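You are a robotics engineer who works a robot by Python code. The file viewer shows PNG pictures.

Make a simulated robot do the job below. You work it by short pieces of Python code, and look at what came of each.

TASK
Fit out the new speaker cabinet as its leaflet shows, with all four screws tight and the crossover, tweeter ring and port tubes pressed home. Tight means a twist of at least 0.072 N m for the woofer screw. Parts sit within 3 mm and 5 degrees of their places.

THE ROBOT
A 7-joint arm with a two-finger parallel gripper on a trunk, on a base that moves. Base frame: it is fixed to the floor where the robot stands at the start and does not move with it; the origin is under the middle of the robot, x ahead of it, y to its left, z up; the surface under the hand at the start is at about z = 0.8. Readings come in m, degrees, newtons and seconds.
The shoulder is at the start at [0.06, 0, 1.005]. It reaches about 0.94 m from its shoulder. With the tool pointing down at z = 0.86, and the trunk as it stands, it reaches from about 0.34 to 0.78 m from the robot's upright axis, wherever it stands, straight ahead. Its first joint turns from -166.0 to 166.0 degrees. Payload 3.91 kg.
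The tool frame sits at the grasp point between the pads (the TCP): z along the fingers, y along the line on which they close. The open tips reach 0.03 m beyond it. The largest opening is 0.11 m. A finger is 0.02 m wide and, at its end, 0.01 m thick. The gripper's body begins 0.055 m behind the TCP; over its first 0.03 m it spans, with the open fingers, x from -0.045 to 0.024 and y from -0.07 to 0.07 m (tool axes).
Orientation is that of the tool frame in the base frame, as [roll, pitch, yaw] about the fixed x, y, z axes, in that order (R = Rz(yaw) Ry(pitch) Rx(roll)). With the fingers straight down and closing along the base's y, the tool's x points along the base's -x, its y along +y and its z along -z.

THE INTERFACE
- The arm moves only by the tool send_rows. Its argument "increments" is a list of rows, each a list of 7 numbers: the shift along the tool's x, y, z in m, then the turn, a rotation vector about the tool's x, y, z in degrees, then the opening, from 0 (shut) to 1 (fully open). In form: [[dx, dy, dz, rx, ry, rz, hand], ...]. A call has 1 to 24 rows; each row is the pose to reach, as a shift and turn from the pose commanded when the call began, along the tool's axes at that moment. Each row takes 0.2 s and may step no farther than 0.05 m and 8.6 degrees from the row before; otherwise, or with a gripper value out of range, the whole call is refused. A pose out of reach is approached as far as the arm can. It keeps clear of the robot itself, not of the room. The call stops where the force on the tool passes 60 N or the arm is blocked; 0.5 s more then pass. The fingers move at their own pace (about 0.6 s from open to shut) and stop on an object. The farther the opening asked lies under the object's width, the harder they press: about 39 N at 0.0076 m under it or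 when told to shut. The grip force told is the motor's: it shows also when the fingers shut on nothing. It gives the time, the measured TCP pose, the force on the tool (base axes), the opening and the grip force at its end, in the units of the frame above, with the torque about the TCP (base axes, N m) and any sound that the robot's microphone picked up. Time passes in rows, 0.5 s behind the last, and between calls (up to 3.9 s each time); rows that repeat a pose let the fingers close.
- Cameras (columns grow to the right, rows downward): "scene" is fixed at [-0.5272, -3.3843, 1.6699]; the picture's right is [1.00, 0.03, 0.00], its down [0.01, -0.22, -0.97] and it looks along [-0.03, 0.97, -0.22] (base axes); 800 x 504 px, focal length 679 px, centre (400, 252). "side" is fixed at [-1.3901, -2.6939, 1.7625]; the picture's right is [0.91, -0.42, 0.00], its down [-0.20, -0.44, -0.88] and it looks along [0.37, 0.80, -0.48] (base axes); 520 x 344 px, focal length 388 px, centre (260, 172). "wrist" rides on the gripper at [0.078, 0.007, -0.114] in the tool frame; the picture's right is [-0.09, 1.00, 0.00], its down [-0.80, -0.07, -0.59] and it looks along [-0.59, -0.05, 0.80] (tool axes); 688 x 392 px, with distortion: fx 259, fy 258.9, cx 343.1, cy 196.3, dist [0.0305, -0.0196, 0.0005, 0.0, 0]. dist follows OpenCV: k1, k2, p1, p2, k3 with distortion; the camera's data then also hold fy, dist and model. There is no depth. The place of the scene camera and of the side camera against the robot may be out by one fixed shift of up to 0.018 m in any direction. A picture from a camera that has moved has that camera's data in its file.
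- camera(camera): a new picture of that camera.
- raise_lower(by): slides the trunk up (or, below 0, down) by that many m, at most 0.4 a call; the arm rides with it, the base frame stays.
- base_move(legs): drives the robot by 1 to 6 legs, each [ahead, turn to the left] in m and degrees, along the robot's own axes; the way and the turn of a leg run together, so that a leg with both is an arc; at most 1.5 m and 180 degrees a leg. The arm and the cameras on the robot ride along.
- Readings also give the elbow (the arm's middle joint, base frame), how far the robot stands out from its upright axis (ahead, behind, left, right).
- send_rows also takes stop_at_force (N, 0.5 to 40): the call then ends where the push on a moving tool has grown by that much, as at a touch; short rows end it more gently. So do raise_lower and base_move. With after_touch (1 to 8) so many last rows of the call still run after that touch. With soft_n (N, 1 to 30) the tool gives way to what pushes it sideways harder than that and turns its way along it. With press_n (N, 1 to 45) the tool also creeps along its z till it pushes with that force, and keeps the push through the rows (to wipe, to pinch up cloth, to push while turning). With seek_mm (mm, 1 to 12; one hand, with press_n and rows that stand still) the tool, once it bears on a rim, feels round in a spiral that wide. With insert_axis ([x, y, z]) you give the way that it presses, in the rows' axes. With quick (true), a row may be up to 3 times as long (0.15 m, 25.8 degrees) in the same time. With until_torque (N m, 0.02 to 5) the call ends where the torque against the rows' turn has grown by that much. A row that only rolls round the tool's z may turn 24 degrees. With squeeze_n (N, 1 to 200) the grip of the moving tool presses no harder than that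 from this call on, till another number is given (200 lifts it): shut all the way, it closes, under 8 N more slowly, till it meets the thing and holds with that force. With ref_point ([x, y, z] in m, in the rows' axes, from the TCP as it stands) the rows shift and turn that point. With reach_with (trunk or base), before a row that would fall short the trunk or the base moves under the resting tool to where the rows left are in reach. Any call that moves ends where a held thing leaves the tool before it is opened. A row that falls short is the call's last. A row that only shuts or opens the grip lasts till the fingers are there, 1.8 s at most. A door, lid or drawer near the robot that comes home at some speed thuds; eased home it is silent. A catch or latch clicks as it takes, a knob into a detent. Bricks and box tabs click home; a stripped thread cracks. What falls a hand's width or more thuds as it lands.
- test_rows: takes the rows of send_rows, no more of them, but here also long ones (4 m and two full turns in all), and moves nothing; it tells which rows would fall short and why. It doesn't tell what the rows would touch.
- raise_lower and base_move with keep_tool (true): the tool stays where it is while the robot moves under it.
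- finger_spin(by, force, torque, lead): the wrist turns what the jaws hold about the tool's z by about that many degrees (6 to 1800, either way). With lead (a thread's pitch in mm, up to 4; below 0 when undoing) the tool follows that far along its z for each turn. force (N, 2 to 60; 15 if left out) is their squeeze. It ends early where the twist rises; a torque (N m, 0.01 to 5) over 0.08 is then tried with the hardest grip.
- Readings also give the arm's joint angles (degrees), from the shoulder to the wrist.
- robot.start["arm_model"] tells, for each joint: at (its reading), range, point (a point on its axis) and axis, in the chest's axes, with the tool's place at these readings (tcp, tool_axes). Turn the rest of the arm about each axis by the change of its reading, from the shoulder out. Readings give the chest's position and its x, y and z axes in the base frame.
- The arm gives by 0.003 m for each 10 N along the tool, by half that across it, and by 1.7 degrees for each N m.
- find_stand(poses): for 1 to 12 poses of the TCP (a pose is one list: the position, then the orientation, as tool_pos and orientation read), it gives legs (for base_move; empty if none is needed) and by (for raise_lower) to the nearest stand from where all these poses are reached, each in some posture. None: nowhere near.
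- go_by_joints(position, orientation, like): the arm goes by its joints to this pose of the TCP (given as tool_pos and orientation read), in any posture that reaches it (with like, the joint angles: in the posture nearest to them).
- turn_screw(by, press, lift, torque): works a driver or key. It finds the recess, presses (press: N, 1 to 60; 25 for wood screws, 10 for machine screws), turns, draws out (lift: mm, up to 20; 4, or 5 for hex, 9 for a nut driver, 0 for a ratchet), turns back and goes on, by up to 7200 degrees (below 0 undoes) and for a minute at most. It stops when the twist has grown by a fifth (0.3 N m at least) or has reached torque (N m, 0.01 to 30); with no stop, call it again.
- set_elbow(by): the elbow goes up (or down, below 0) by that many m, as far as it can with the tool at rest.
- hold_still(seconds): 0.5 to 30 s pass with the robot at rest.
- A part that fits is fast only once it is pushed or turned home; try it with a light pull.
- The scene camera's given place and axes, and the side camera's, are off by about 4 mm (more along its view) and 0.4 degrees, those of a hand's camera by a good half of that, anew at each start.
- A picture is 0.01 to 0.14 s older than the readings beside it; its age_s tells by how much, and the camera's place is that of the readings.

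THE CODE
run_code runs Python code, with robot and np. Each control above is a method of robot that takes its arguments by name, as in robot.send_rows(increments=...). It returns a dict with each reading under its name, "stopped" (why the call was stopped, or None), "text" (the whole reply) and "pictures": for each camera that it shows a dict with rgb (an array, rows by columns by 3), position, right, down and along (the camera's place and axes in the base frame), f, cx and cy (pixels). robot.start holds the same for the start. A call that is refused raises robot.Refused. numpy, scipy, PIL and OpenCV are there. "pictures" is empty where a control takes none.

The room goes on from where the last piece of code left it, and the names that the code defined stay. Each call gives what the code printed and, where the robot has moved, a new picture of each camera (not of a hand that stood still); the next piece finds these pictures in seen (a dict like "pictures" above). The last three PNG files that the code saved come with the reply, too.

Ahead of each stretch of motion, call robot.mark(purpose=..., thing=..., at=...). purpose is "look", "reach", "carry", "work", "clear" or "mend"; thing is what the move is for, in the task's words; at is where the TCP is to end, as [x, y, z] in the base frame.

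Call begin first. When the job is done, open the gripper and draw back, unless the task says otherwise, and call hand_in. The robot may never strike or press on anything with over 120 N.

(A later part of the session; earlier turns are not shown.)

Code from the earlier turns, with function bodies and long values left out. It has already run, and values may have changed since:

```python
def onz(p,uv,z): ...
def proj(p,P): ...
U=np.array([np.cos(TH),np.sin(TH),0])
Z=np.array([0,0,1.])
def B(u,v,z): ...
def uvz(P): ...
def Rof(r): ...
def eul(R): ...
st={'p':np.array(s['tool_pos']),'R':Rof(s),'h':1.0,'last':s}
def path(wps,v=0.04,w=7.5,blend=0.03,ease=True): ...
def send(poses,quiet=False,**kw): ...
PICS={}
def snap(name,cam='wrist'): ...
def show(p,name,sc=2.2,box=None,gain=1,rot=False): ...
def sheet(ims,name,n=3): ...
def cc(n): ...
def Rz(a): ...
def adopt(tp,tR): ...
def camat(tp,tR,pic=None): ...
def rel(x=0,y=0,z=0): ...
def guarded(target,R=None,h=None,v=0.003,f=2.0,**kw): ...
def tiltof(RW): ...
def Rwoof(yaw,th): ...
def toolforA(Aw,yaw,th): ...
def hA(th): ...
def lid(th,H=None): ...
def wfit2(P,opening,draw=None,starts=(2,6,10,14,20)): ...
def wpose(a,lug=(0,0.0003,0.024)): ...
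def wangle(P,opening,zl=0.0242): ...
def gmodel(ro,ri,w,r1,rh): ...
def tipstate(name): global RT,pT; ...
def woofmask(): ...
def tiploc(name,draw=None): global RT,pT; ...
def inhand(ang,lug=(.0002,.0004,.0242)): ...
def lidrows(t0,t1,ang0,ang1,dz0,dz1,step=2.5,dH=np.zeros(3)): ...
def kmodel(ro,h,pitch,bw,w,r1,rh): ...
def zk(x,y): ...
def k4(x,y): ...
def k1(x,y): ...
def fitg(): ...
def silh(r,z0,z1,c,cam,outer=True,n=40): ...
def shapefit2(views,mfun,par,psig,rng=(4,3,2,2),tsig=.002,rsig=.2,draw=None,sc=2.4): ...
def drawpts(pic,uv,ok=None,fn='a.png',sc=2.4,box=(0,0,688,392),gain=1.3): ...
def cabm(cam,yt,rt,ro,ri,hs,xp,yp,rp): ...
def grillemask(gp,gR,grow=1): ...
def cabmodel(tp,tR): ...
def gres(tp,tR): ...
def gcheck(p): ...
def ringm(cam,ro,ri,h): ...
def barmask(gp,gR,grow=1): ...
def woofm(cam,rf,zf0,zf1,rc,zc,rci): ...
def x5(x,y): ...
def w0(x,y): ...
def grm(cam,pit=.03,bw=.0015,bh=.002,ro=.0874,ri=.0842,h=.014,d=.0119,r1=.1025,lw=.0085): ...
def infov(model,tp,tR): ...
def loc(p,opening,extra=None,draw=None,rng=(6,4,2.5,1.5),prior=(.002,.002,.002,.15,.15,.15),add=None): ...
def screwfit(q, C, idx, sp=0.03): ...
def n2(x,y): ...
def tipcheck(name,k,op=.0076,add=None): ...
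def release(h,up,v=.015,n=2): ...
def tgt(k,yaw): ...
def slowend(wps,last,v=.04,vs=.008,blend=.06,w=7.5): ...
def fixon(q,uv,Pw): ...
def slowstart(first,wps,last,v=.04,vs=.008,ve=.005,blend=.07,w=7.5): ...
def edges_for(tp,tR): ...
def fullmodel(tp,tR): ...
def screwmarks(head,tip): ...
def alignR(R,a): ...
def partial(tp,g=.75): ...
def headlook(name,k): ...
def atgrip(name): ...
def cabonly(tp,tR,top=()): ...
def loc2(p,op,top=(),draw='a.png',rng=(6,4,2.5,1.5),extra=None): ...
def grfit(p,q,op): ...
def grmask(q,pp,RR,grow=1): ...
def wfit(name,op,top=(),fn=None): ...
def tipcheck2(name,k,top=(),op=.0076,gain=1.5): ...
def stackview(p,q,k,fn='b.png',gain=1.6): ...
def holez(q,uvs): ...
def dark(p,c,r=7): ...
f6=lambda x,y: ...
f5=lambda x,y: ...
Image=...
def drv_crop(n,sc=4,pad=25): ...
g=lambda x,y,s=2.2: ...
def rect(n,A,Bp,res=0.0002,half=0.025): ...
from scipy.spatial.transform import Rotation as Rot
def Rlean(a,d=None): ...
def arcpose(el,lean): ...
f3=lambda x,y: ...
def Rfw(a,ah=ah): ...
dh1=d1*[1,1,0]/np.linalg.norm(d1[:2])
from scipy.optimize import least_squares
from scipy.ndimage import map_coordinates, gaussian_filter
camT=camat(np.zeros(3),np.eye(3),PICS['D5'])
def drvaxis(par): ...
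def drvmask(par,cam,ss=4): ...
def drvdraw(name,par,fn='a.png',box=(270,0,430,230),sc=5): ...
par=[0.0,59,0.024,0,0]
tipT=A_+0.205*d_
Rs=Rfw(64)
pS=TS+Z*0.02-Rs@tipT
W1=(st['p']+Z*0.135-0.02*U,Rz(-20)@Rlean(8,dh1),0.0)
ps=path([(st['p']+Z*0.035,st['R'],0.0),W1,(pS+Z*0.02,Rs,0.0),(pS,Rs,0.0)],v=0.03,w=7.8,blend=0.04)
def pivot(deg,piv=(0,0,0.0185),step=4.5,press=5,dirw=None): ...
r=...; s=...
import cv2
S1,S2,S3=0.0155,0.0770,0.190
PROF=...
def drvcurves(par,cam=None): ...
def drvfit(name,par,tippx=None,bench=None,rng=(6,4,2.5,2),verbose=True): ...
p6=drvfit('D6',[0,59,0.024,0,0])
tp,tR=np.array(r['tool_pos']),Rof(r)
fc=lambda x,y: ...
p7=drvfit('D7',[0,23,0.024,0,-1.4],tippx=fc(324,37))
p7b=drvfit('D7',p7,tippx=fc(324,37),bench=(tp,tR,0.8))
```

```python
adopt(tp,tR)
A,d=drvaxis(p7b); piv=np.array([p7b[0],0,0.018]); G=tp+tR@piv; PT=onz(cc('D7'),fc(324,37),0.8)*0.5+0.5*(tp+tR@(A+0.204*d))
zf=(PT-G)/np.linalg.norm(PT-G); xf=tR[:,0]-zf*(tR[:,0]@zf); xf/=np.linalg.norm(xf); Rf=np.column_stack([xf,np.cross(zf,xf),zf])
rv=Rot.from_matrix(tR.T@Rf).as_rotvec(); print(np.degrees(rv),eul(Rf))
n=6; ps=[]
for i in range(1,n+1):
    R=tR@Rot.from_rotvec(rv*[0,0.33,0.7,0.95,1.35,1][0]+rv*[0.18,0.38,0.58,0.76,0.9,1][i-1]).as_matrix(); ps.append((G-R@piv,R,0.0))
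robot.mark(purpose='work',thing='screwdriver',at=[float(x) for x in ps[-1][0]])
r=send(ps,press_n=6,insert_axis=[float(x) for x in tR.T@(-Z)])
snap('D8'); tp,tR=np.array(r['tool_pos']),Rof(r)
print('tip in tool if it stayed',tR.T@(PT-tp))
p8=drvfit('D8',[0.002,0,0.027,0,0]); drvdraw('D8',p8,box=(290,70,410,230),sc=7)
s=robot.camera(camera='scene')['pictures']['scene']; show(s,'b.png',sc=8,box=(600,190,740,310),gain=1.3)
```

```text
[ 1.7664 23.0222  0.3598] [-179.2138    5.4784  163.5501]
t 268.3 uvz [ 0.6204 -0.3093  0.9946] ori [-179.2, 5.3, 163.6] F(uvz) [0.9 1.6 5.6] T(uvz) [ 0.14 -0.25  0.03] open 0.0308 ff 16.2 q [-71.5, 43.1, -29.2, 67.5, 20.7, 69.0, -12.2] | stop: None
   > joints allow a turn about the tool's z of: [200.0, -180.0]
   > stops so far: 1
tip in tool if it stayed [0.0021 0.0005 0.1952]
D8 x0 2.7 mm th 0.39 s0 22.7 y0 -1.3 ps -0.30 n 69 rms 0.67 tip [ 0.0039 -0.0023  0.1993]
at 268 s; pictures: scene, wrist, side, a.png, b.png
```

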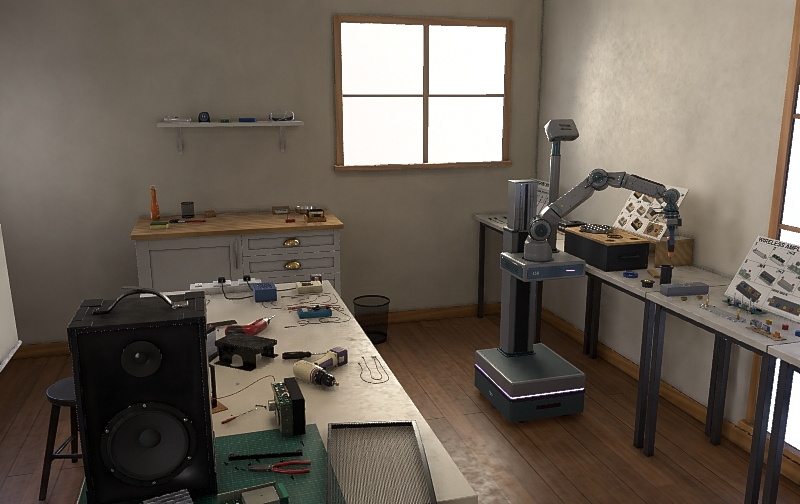

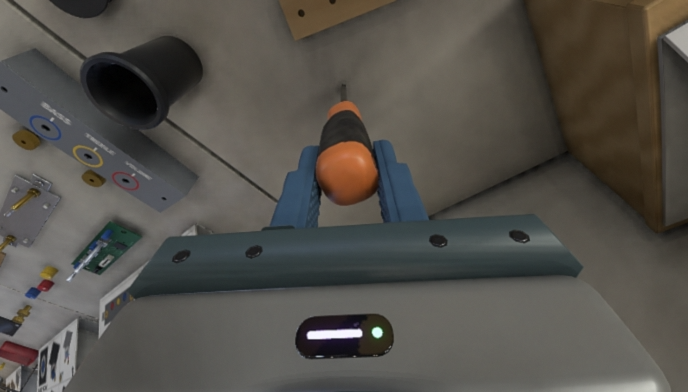

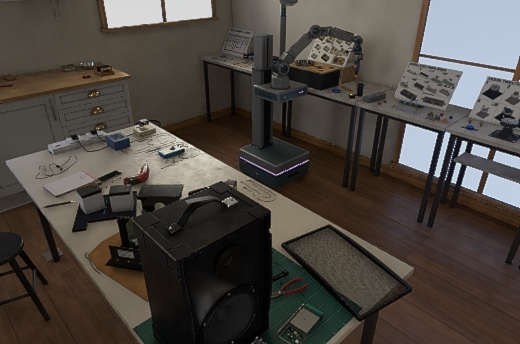

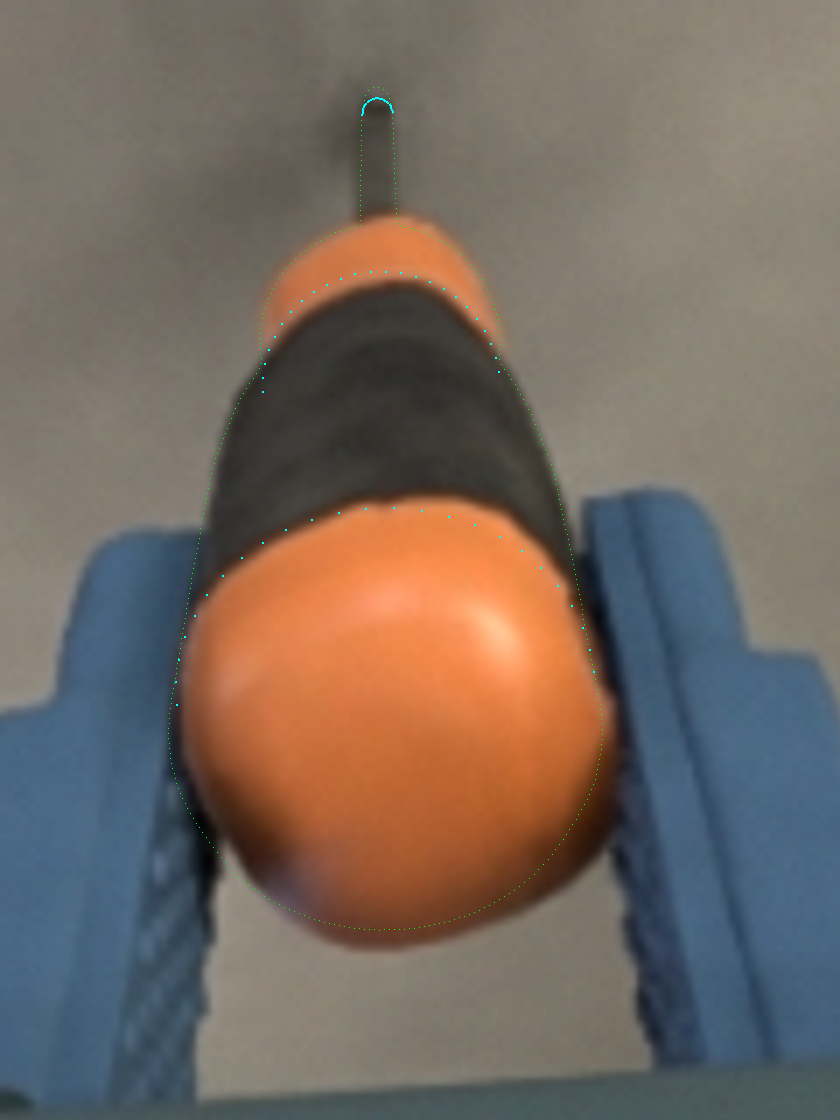

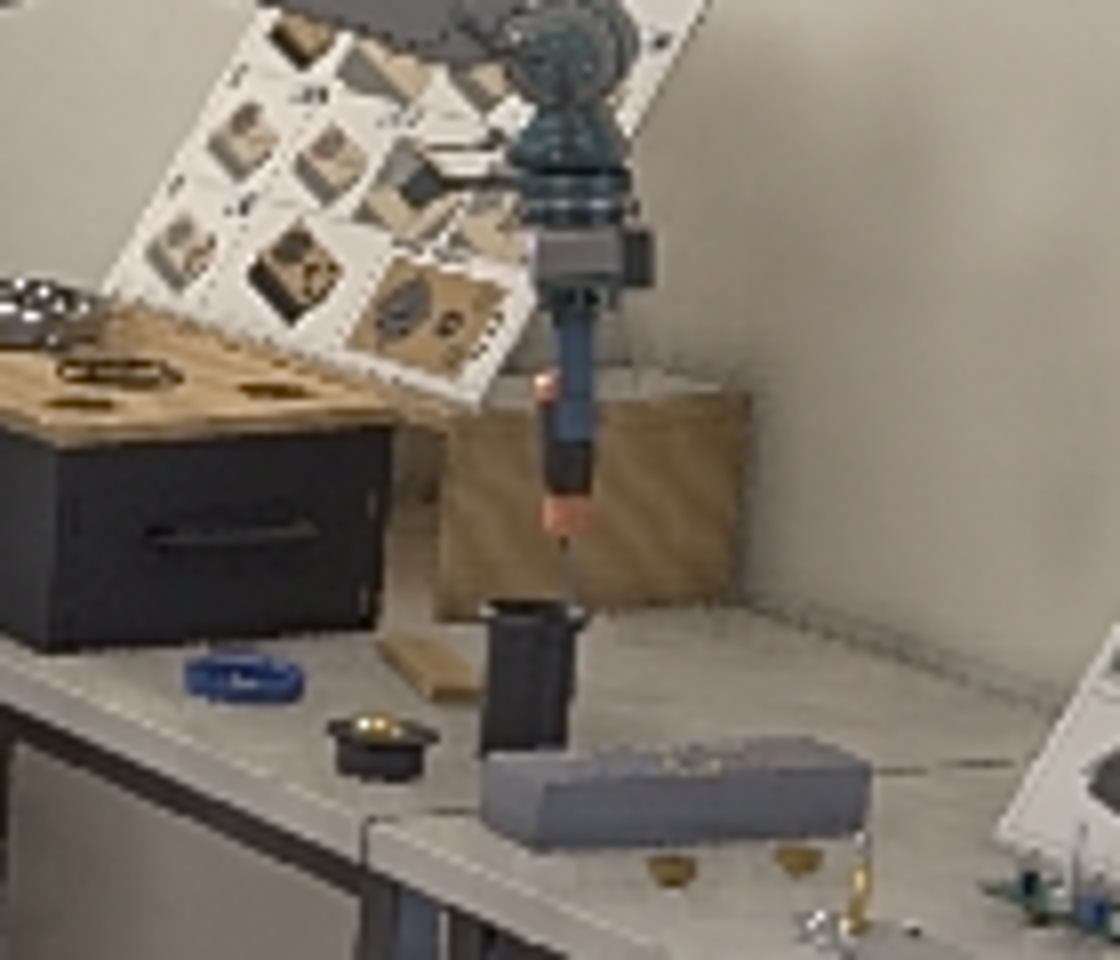

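```python
adopt(tp,tR)
tgt=tp+0.024*tR[:,2]
robot.mark(purpose='work',thing='screwdriver',at=[float(x) for x in tgt])
ps=path([(tgt,tR,0.0)],v=0.004)
print(len(ps))
r=send(ps,squeeze_n=10)
snap('D9'); tp,tR=np.array(r['tool_pos']),Rof(r)
print('tip in tool if it stayed',tR.T@(PT-tp))
p9=drvfit('D9',[0.003,0,0.047,0,0]); drvdraw('D9',p9,box=(290,70,410,240),sc=7)
s=robot.camera(camera='scene')['pictures']['scene']; show(s,'b.png',sc=8,box=(600,190,740,310),gain=1.3)
```

```text
7
t 270.0 uvz [ 0.6215 -0.31    0.9766] ori [-178.6, 5.6, 163.5] F(uvz) [-1.6  0.7 18.6] T(uvz) [-0.04  0.18 -0.05] open 0.0293 ff 11.6 q [-71.6, 44.1, -28.9, 68.7, 20.5, 66.5, -12.1] | stop: None
   > joints allow a turn about the tool's z of: [200.0, -190.0]
   > stops so far: 1
tip in tool if it stayed [0.0027 0.002  0.1771]
D9 x0 5.8 mm th 0.29 s0 45.7 y0 -0.3 ps -0.25 n 72 rms 0.82 tip [ 0.0066 -0.001   0.1763]
at 270 s; pictures: scene, wrist, side, a.png, b.png
```

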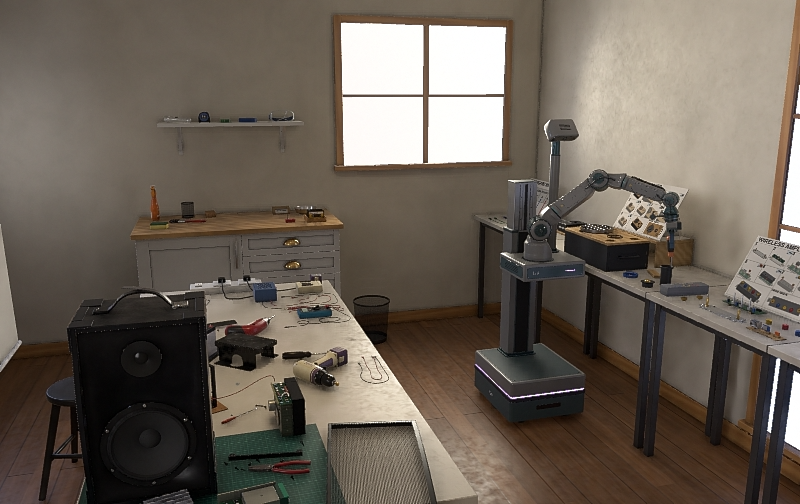

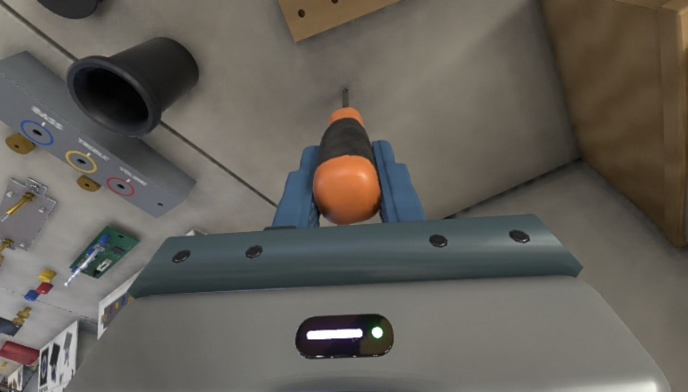

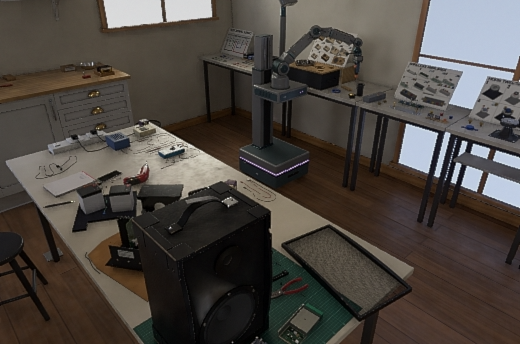

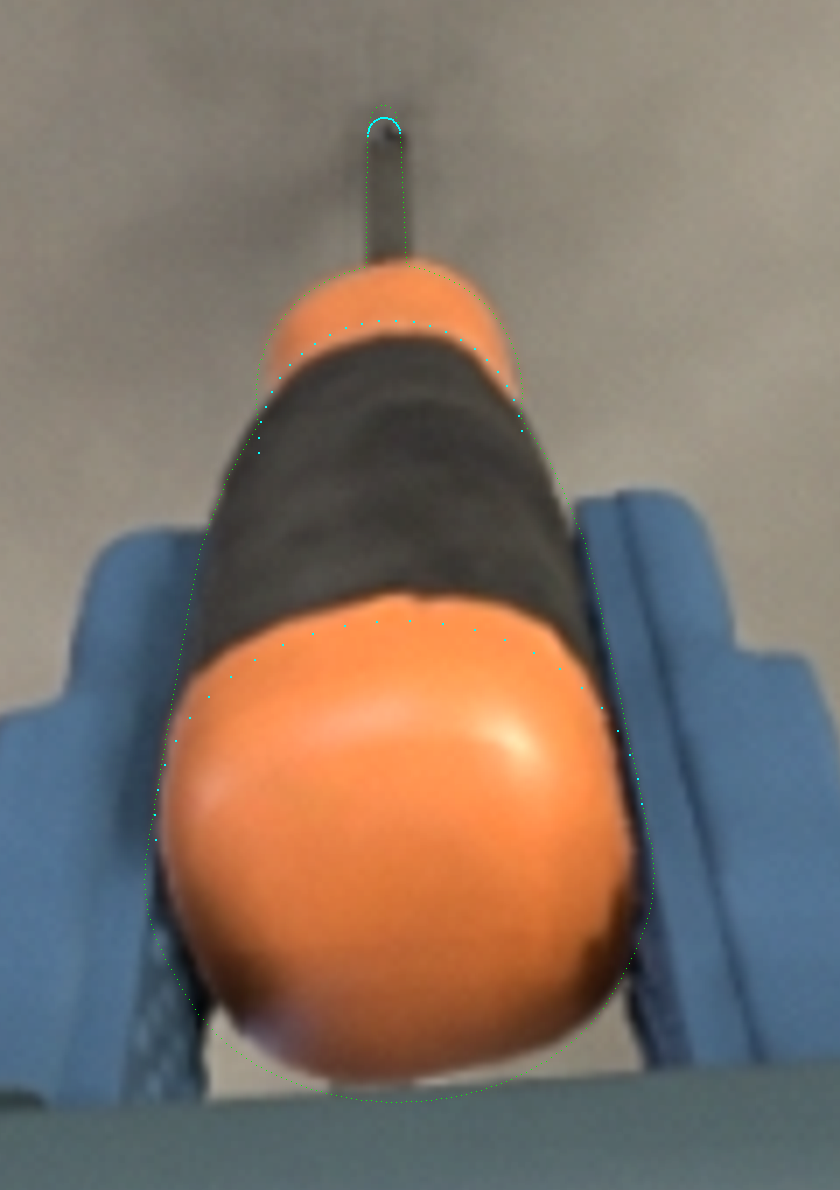

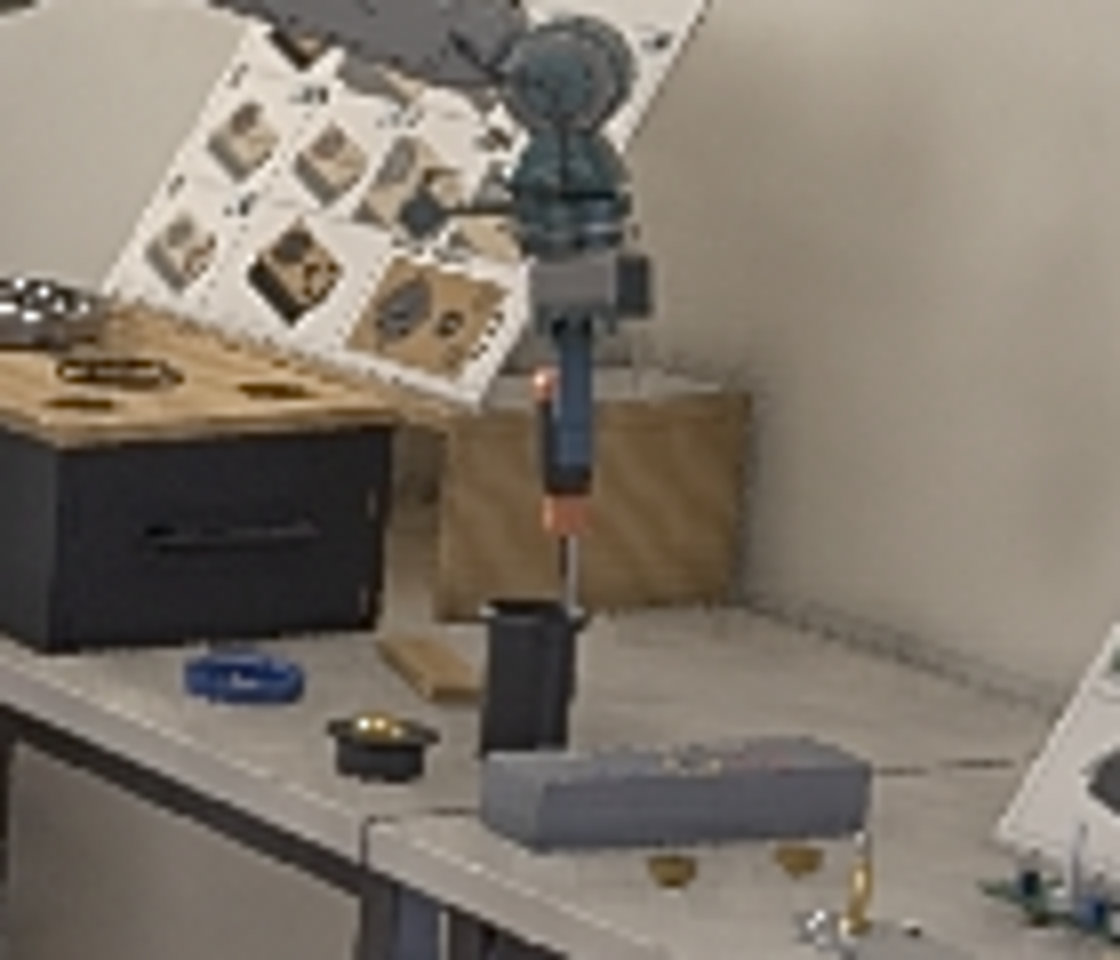

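```python
def simpiv(c,th0,th1,sa=0.009,sb=0.05):
    """c: (x,z) of the rear end; returns the new rear end and the contact centre"""
    c=np.array(c,float)
    for th in np.linspace(th0,th1,101)[:-1]:
        dt=np.radians((th1-th0)/100); d=np.array([np.sin(np.radians(th)),np.cos(np.radians(th))])
        s=np.linspace(sa,sb,200); P=c+s[:,None]*d; ok=(abs(P[:,0])<0.0098)&(P[:,1]<0.03); m=P[ok].mean(0)
        w=c-m; c=m+np.array([w[0]*np.cos(dt)+w[1]*np.sin(dt),-w[0]*np.sin(dt)+w[1]*np.cos(dt)])
    return c,m
c1,m1=simpiv((0.0082,-0.0277),-1.2,26); print(c1,m1)
d26=np.array([np.sin(np.radians(26)),np.cos(np.radians(26))])
for D in (0.012,0.016,0.02,0.024): print(D,simpiv(c1-D*d26,26,0))
adopt(tp,tR)
robot.mark(purpose='mend',thing='screwdriver',at=[float(x) for x in tp])
r=pivot(-27,piv=(0.0065,0,-0.003),press=7)
tp,tR=np.array(r['tool_pos']),Rof(r); adopt(tp,tR)
snap('D10'); print('tip in tool if it stayed',tR.T@(PT-tp))
p10=drvfit('D10',[0.016,25,0.05,0,0]); drvdraw('D10',p10,box=(280,0,420,240),sc=5)
s=robot.camera(camera='scene')['pictures']['scene']; show(s,'b.png',sc=8,box=(600,190,740,310),gain=1.3)
```

```text
[-0.0031 -0.0255] [ 0.0053 -0.0082]
0.012 (array([ 0.0042, -0.0391]), array([ 0.0042, -0.0096]))
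0.016 (array([ 0.0027, -0.0428]), array([ 0.0027, -0.0133]))
0.02 (array([ 0.0011, -0.0464]), array([ 0.0011, -0.0169]))
0.024 (array([-0.0007, -0.05  ]), array([-0.0007, -0.0205]))
t 271.7 uvz [ 0.6241 -0.3137  0.9708] ori [-178.4, 32.0, 164.0] F(uvz) [ 0.  -0.6 -1.1] T(uvz) [ 0.    0.01 -0.01] open 0.0292 ff 10.8 q [-73.1, 32.4, -24.2, 94.2, 26.6, 25.4, -20.6] | stop: None
   > joints allow a turn about the tool's z of: [220.0, -220.0]
   > stops so far: 1
: 1
tip in tool if it stayed [0.0816 0.0035 0.1503]
D10 x0 5.0 mm th 10.88 s0 46.5 y0 -0.4 ps 0.28 n 77 rms 0.77 tip [0.0347 0.0003 0.1727]
at 272 s; pictures: scene, wrist, side, a.png, b.png
```

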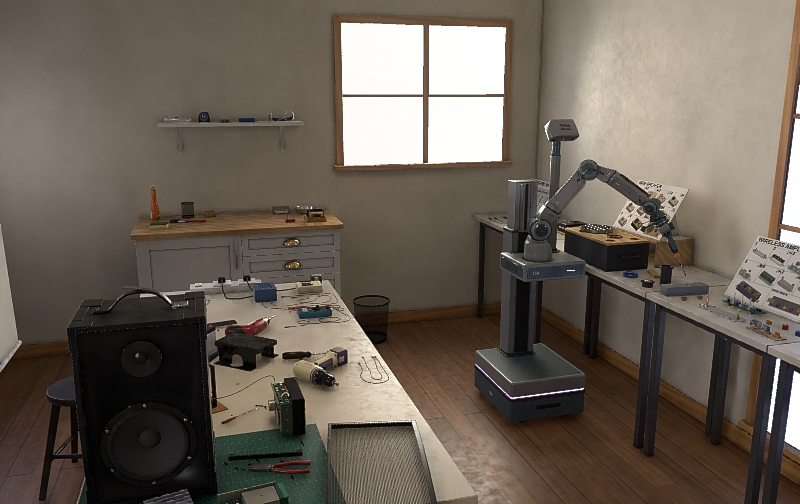

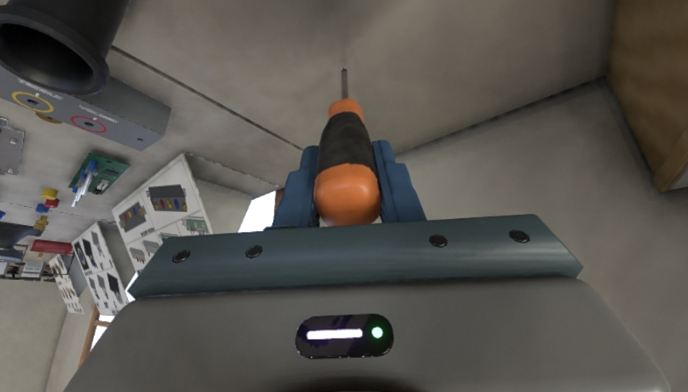

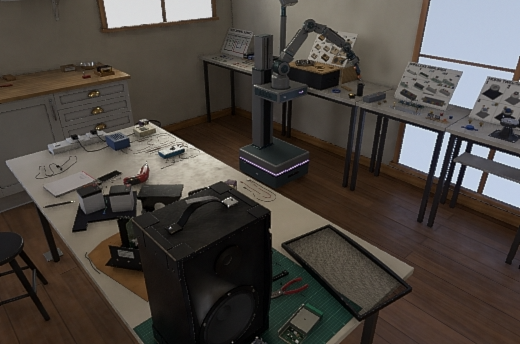

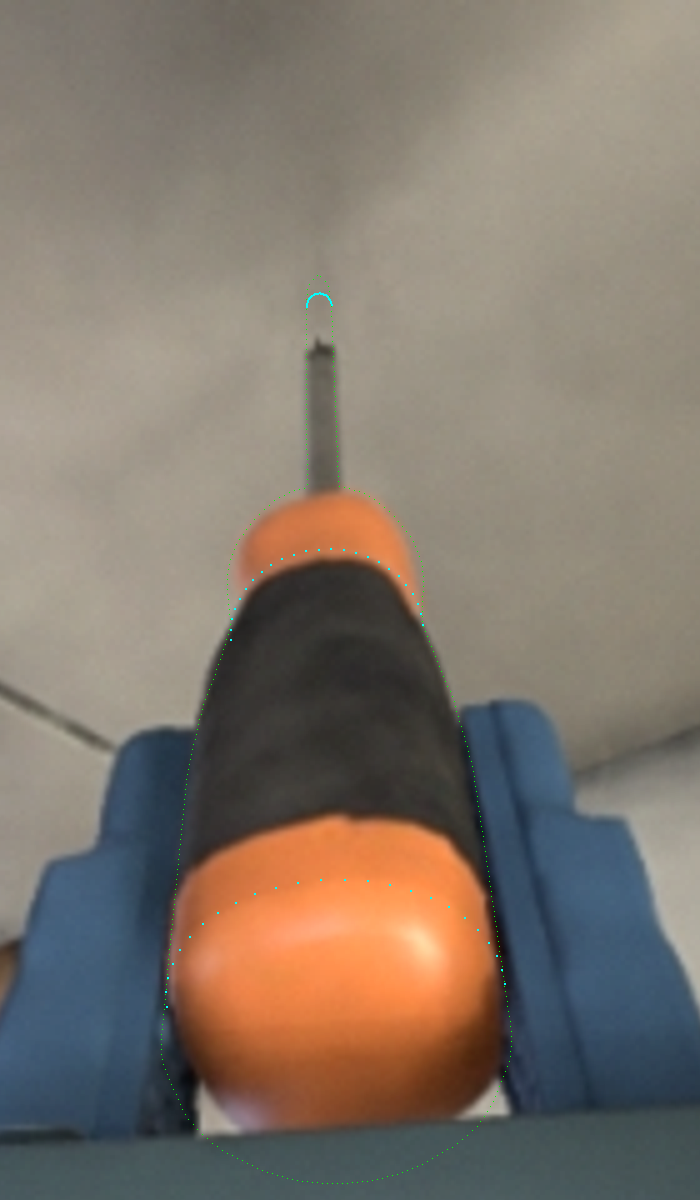

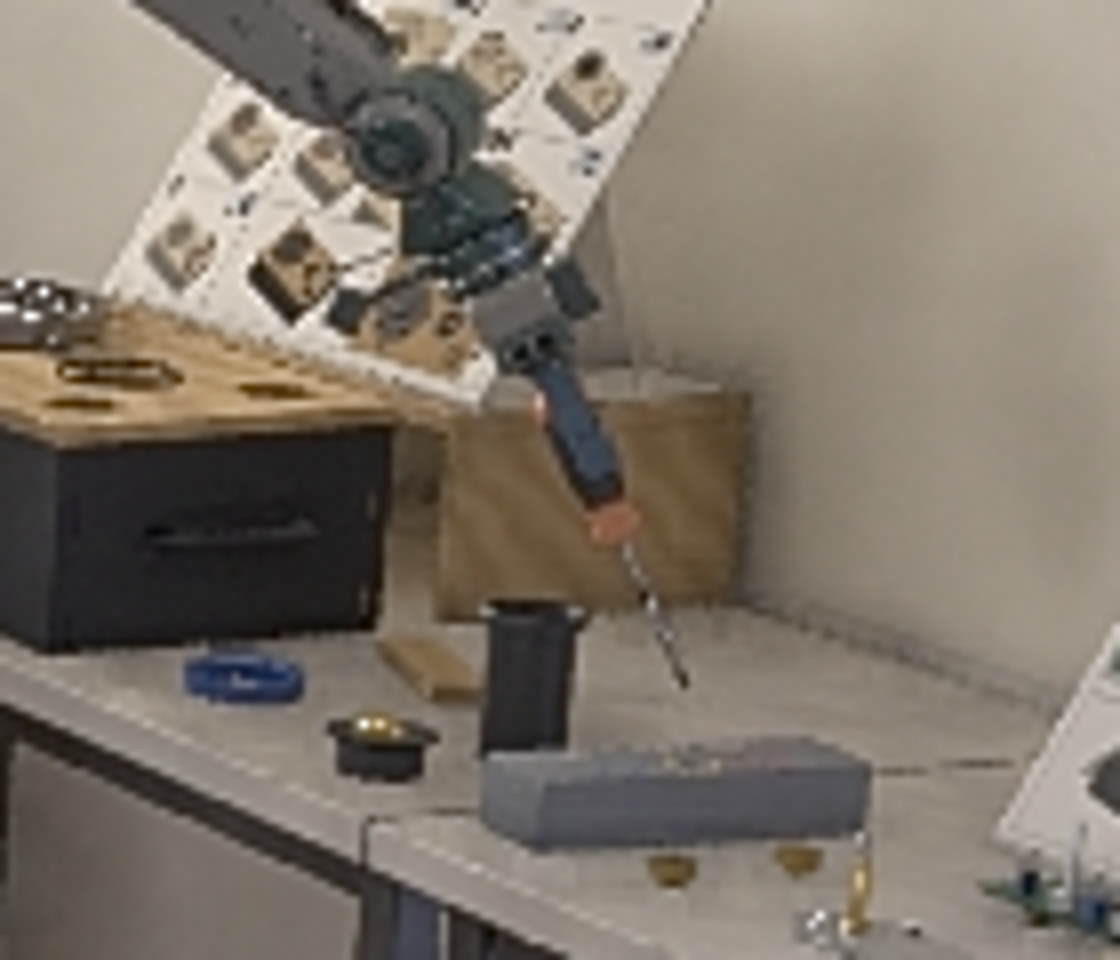

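```python
NEXP=2.9
def drvsurf(par,s,a):
    A,d=drvaxis(par[:5]); phi=np.radians(par[5]); e1=np.cross([0,1,0],d); e1/=np.linalg.norm(e1); e2=np.cross(d,e1)
    s=np.atleast_1d(s)[:,None]; rr=np.interp(s,*PROF.T)
    k=(abs(np.cos(a))**NEXP+abs(np.sin(a))**NEXP)**(-1/NEXP)/2**(0.5-1/NEXP)
    rr=np.where(s<0.1035,rr*k*1.012,rr+0*k)
    return A+s[...,None]*d+rr[...,None]*(np.cos(a+phi)[:,None]*e1+np.sin(a+phi)[:,None]*e2)
AA=np.linspace(0,2*np.pi,48,endpoint=False)
def drvmask(par,cam,ss=4):
    if len(par)==5: par=list(par)+[0]
    m=np.zeros((392*ss,688*ss),np.uint8); S=drvsurf(par,PROF[:,0],AA); C=proj(cam,S.reshape(-1,3)).reshape(len(PROF),-1,2)
    for i in range(1,len(C)):
        hull=cv2.convexHull(((np.vstack(C[i-1:i+1])+0.5)*ss*16-8).astype(np.int32)); cv2.fillConvexPoly(m,hull,255,shift=4)
    return m
def drvdraw(name,par,fn='a.png',box=(280,40,420,240),sc=5):
    im=np.array(Image.fromarray(PICS[name]['rgb']).resize((688*sc,392*sc),Image.BICUBIC)); im=np.clip(im*1.4,0,255).astype(np.uint8)
    m=drvmask(par,camT,sc); cs,_=cv2.findContours(m,cv2.RETR_EXTERNAL,cv2.CHAIN_APPROX_NONE)
    for c in cs: 
        for p in c[::4,0]: im[p[1],p[0]]=(0,255,0)
    for p in ((proj(camT,drvsurf(par,[S1,S2],np.linspace(-1.4,1.4,25)-np.radians(par[5])).reshape(-1,3))+0.5)*sc).astype(int):
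        if 0<=p[1]<im.shape[0]-1 and 0<=p[0]<im.shape[1]-1: im[p[1]:p[1]+2,p[0]:p[0]+2]=(0,255,255)
    o=im[box[1]*sc:box[3]*sc,box[0]*sc:box[2]*sc]
    if fn: Image.fromarray(o).save(fn)
    return o
def drvfit(name,par,tippx=None,bench=None,rng=(7,4,2.5,2),s0=None,verbose=True):
    im=gaussian_filter(PICS[name]['rgb'].astype(float),(0.6,0.6,0)); par=np.array(par,float); sc=np.array([1e-3,1,1e-3,1e-3,1,1])
    ss=np.concatenate([np.linspace(0.0002,0.012,25),np.linspace(0.03,0.1028,60),np.linspace(0.11,0.19,30)]); aa=np.linspace(0,2*np.pi,120,endpoint=False)
    for rg in rng:
        S=drvsurf(par,ss,aa); UV=proj(camT,S.reshape(-1,3)); m=drvmask(par,camT,4)
        cs,_=cv2.findContours(m,cv2.RETR_EXTERNAL,cv2.CHAIN_APPROX_NONE); c=(max(cs,key=len)[:,0]+0.5)/4-0.5
        from scipy.spatial import cKDTree
        T=cKDTree(UV); cand=[]
        for i in range(0,len(c),9):
            t=c[(i+4)%len(c)]-c[i-4]; dd,j=T.query(c[i])
            if dd>0.6 or np.linalg.norm(t)<1e-6: continue
            s=ss[j//len(aa)]
            if 0.006<s<0.05 and 143<c[i,1] and abs(t[1])>abs(t[0]): continue
            cand.append((s,aa[j%len(aa)],UV[j],np.array([t[1],-t[0]])/np.linalg.norm(t)))
        for s in (S1,S2):
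            for a in np.linspace(-0.95,0.95,11)-np.radians(par[5]):
                u=proj(camT,drvsurf(par,[s],np.array([a,a+0.02]))[0]); t=u[1]-u[0]; cand.append((s,a,u[0],np.array([t[1],-t[0]])/np.linalg.norm(t)))
        obs=[]
        for s,a,uv,n in cand:
            if not(2<uv[1]<221): continue
            rq=rg if s<0.105 else min(rg,2.2); t=np.arange(-rq,rq+.01,0.25); pts=uv+t[:,None]*n
            f=lambda o:np.stack([map_coordinates(im[...,k],(pts+o*n)[:,::-1].T,order=1) for k in range(3)],1)
            gm=np.linalg.norm(f(0.5)-f(-0.5),axis=1); i=gm.argmax()
            if gm[i]>6 and 0<i<len(t)-1: obs.append((s,a,pts[i],n))
        os_=np.array([o[0] for o in obs]); oa=np.array([o[1] for o in obs]); Q=np.array([o[2] for o in obs]); Nn=np.array([o[3] for o in obs]); ix=np.arange(len(obs))
        def res(x):
            p=x*sc; A,d=drvaxis(p[:5])
            o=list(((proj(camT,drvsurf(p,os_,oa)[ix,ix])-Q)*Nn).sum(1))
            if tippx is not None: o+=list(3*(proj(camT,A+0.204*d)-tippx))
            if bench is not None: o.append(2000*((bench[0]+bench[1]@(A+0.204*d))[2]-bench[2]))
            if s0 is not None: o.append((p[2]-s0)*2000)
            return np.array(o)
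        so=least_squares(res,par/sc,loss='soft_l1',f_scale=0.7); par=so.x*sc
    A,d=drvaxis(par[:5])
    if verbose: print(name,'x0 %.1f mm th %.2f s0 %.1f y0 %.1f ps %.2f roll %.1f'%tuple(par/sc),'n',len(obs),'rms %.2f'%np.sqrt(np.mean(so.fun**2)),'tip',(A+0.204*d).round(4),'rear',A.round(4))
    return par
p6=drvfit('D6',[0.001,59,0.025,0,0,-45])
p8=drvfit('D8',[0.004,0,0.026,0,0,25])
p9=drvfit('D9',[0.007,-1,0.045,0,0,10])
p10=drvfit('D10',[0.009,7,0.045,0,0,10])
sheet([drvdraw('D8',p8,None,sc=4),drvdraw('D9',p9,None,sc=4),drvdraw('D10',p10,None,sc=4)],'a.png',3)
```

```text
D6 x0 3.4 mm th 58.29 s0 27.1 y0 -0.2 ps 0.07 roll -54.7 n 160 rms 0.72 tip [ 0.1538 -0.      0.111 ] rear [-0.0197 -0.0003  0.0037]
D8 x0 6.9 mm th -1.43 s0 31.6 y0 -1.6 ps -0.28 roll 20.1 n 76 rms 0.78 tip [ 0.0026 -0.0025  0.1903] rear [ 0.0077 -0.0015 -0.0136]
D9 x0 7.4 mm th -1.10 s0 47.0 y0 0.0 ps -0.25 roll -10.0 n 81 rms 0.72 tip [ 0.0044 -0.0007  0.175 ] rear [ 0.0083  0.0002 -0.029 ]
D10 x0 8.0 mm th 5.67 s0 46.6 y0 -0.0 ps -0.03 roll -7.3 n 93 rms 0.65 tip [ 0.0236 -0.0001  0.1746] rear [ 0.0034 -0.     -0.0284]
at 272 s; pictures: a.png
```

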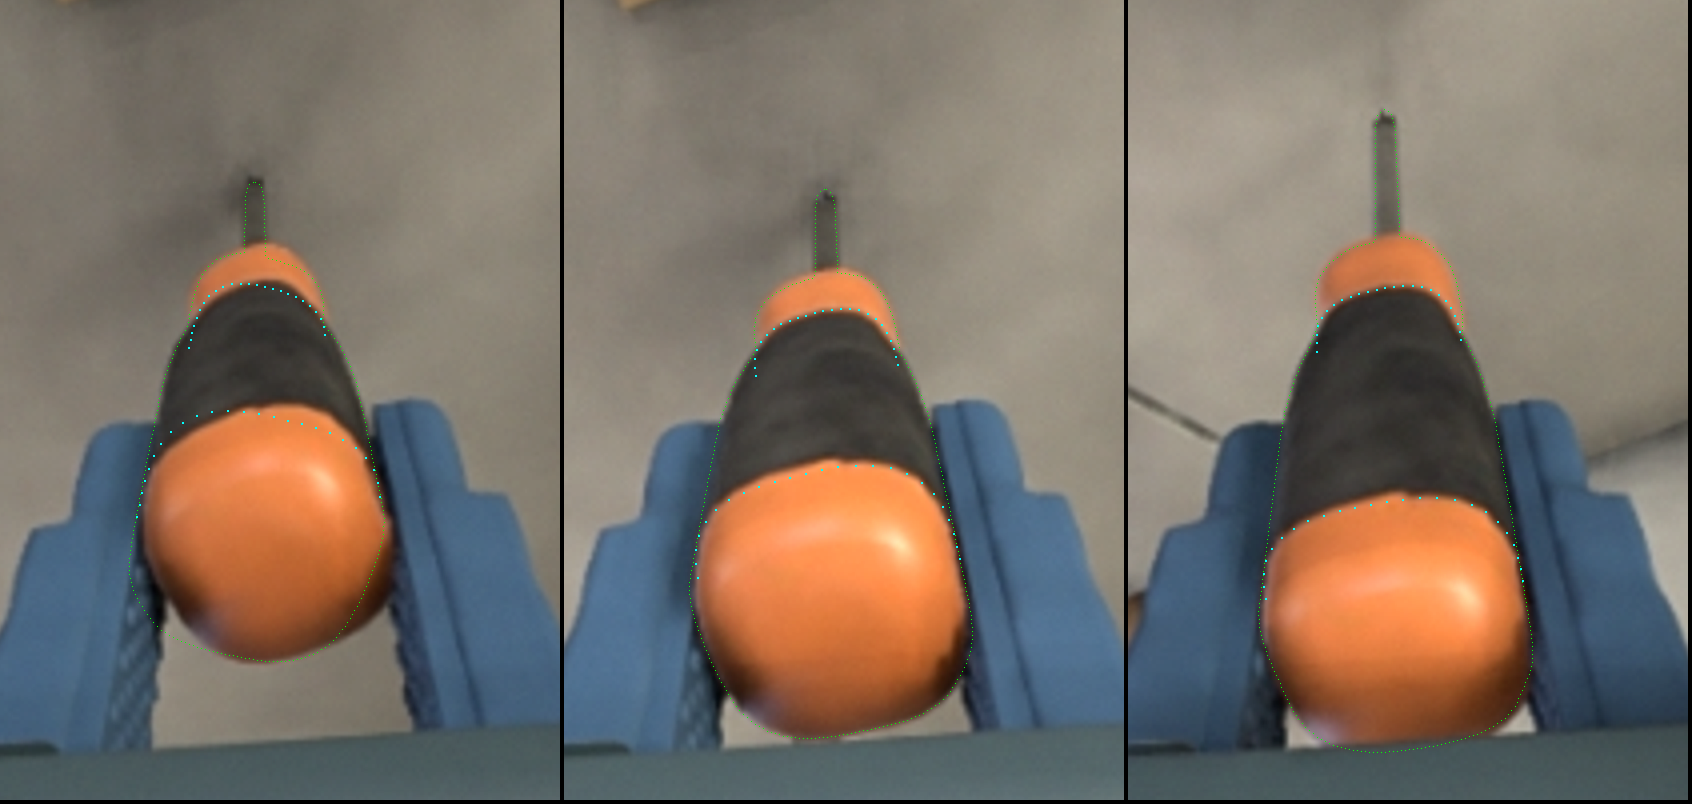

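```python
A,d=drvaxis(p10[:5]); tipT=A+0.204*d
print('tip now',uvz(tp+tR@tipT))
Ru=Rfw(5.67-2.0)      # driver leans 2 deg with its tip toward the robot
TS2=B(0.628,-0.316,0.8005)
pU=TS2+Z*0.005-Ru@tipT
ps=path([((tp+pU)/2+Z*0.004,Rfw(17),0.0),(pU,Ru,0.0)],v=0.01,w=6,blend=0.01)
for p,R,h in ps: print(uvz(p+R@tipT).round(4))
robot.mark(purpose='mend',thing='screwdriver',at=[float(x) for x in pU])
r=send(ps)
r=guarded(st['p']-Z*0.012,v=0.004,f=7.0)
tp,tR=np.array(r['tool_pos']),Rof(r); adopt(tp,tR); PT=tp+tR@tipT; print(uvz(PT))
if r['stopped']:
    r=pivot(-19,piv=(0.0055,0,-0.004),press=12,step=3.2)
    tp,tR=np.array(r['tool_pos']),Rof(r); adopt(tp,tR)
    snap('D11'); tt=tR.T@(PT-tp); print('tip in tool if it stayed',tt)
    p11=drvfit('D11',[0.014,24,0.052,0,0,-5]); drvdraw('D11',p11,box=(280,0,420,240),sc=5)
    s=robot.camera(camera='scene')['pictures']['scene']; show(s,'b.png',sc=8,box=(600,190,740,310),gain=1.3)
```

```text
tip now [ 0.6819 -0.3577  0.8103]
[ 0.6771 -0.3533  0.8086]
[ 0.6672 -0.3444  0.8065]
[ 0.6569 -0.3353  0.8054]
[ 0.6454 -0.3275  0.8048]
[ 0.6338 -0.3198  0.8048]
[ 0.628  -0.316   0.8055]
t 273.3 uvz [ 0.6389 -0.3214  0.9818] ori [-179.9, 4.0, 164.6] F(uvz) [-0.2 -0.   0.1] T(uvz) [-0.02 -0.02  0.01] open 0.0292 ff 11.1 q [-68.1, 47.7, -26.1, 59.9, 20.1, 72.3, -11.7] | stop: None
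   > joints allow a turn about the tool's z of: [200.0, -180.0]
   > stops so far: 1
t 274.5 uvz [ 0.6396 -0.3217  0.9771] ori [-179.8, 4.1, 164.5] F(uvz) [ 1.1 -0.5  1.7] T(uvz) [-0.01 -0.05  0.  ] open 0.0292 ff 11.2 q [-68.0, 47.8, -25.8, 60.3, 20.1, 71.6, -11.7] | stop: stopped in row 3: the force on the tool changed by as much as was asked; the commanded pose now lies on the row's line, as far along as the tool got
   > joints allow a turn about the tool's z of: [200.0, -180.0]
   > stops so far: 1
   > stopped in row 3: the force on the tool changed by as much as was asked; the commanded pose now lies on the row's line, as far along as the tool got
[ 0.6299 -0.3164  0.8012]
t 276.1 uvz [ 0.639  -0.322   0.9763] ori [-179.8, 22.6, 164.6] F(uvz) [0.1 0.1 9.6] T(uvz) [0.03 0.2  0.  ] open 0.0294 ff 11.4 q [-70.7, 38.0, -24.4, 80.9, 23.2, 42.7, -16.8] | stop: None
   > joints allow a turn about the tool's z of: [210.0, -210.0]
   > stops so far: 1
: 1
tip in tool if it stayed [0.0771 0.0003 0.1575]
D11 x0 11.1 mm th 26.20 s0 48.7 y0 -0.1 ps 0.03 roll -4.6 n 151 rms 0.77 tip [ 0.0796 -0.      0.1574] rear [-0.0104 -0.0001 -0.0257]
at 276 s; pictures: scene, wrist, side, a.png, b.png
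```

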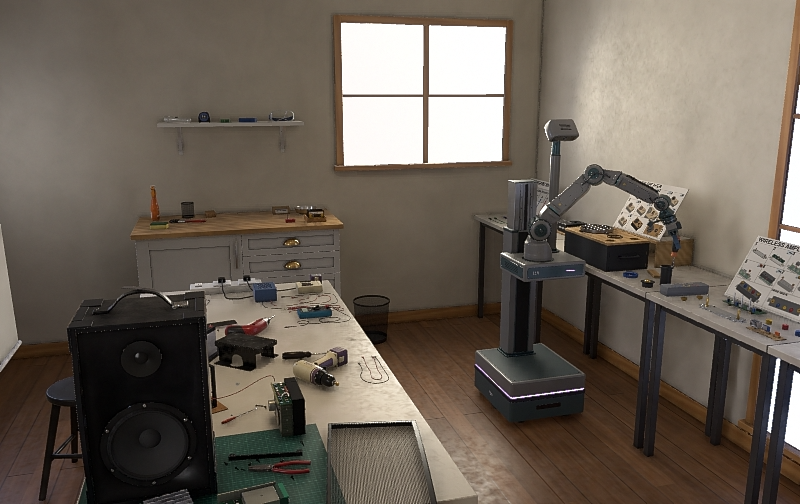

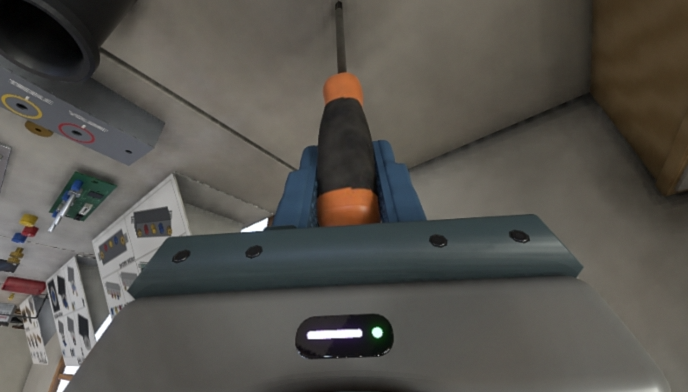

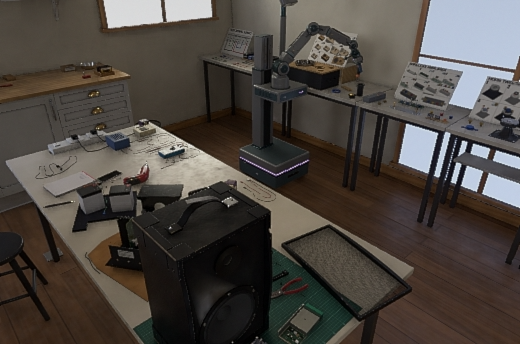

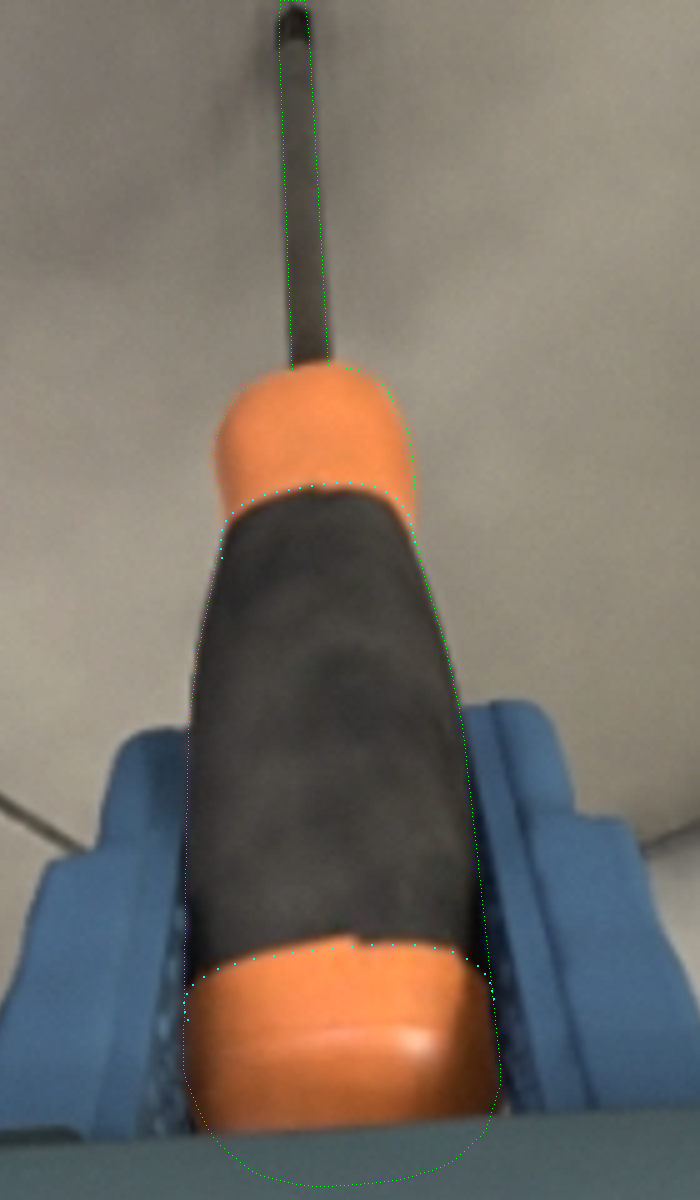

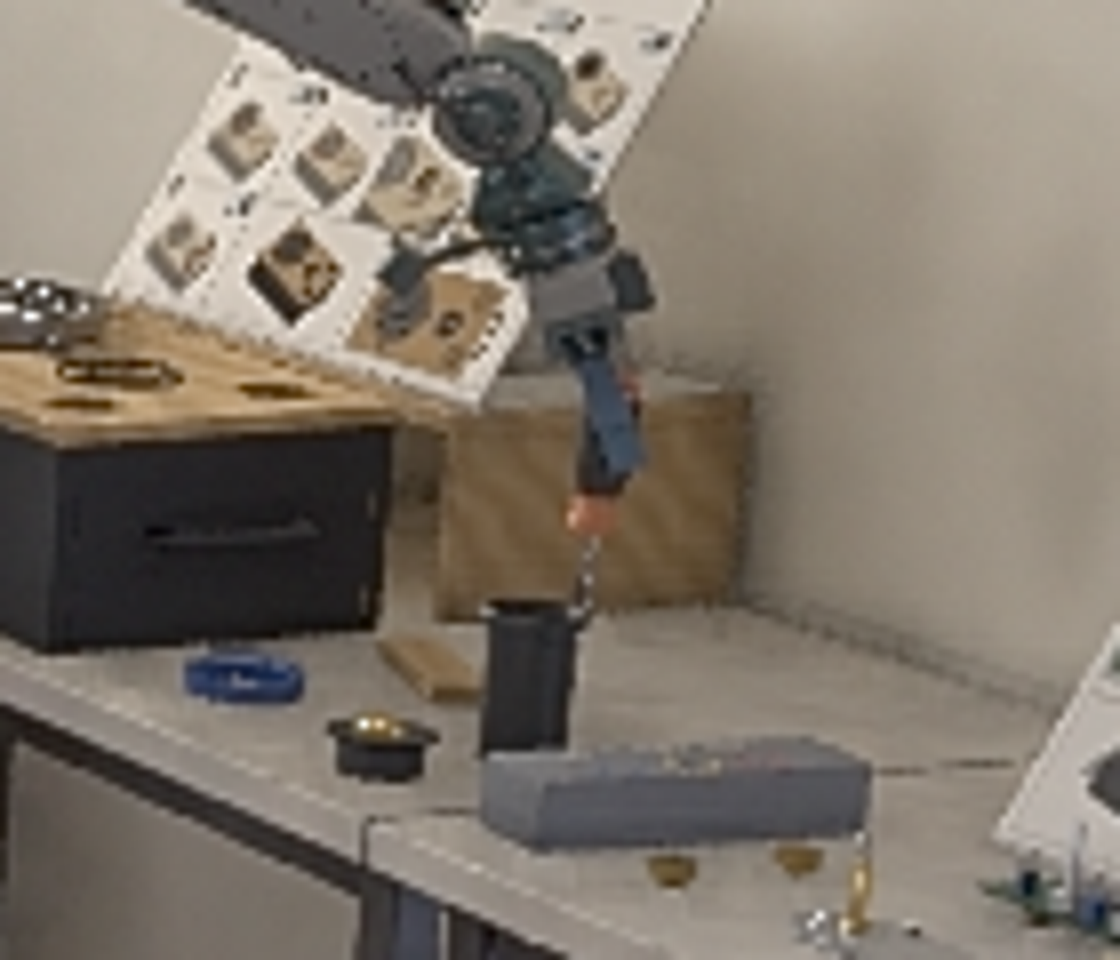

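```python
th=25.7; d=np.array([np.sin(np.radians(th)),0,np.cos(np.radians(th))]); tipT=np.array([0.0780,0,0.1577]); PT=tp+tR@tipT
D=0.0155; ps=[]
for t in (0.15,0.4,0.65,0.87,1.0):
    R=tR@Rot.from_rotvec([0,-np.radians(7*t),0]).as_matrix(); ps.append((PT-R@(tipT-D*t*d),R,0.0))
robot.mark(purpose='mend',thing='screwdriver',at=[float(x) for x in ps[-1][0]])
r=send(ps)
tp,tR=np.array(r['tool_pos']),Rof(r); adopt(tp,tR)
snap('D12'); print('tip in tool if it stayed',tR.T@(PT-tp))
p12=drvfit('D12',[0.011,25.7,0.062,0,0,-3]); drvdraw('D12',p12,box=(280,0,420,240),sc=5)
```

```text
t 277.6 uvz [ 0.6208 -0.3111  0.9658] ori [-179.9, 30.2, 164.5] F(uvz) [-1.2  0.7 17.9] T(uvz) [-0.01 -0.02 -0.04] open 0.0294 ff 11.2 q [-70.1, 32.6, -21.0, 93.5, 26.4, 27.4, -21.9] | stop: None
   > joints allow a turn about the tool's z of: [220.0, -220.0]
   > stops so far: 1
tip in tool if it stayed [0.0746 0.0004 0.1476]
D12 x0 7.7 mm th 28.94 s0 55.1 y0 -0.1 ps 0.13 roll -5.8 n 156 rms 0.75 tip [0.0797 0.0002 0.1483] rear [-0.019  -0.0002 -0.0302]
at 278 s; pictures: scene, wrist, side, a.png
```

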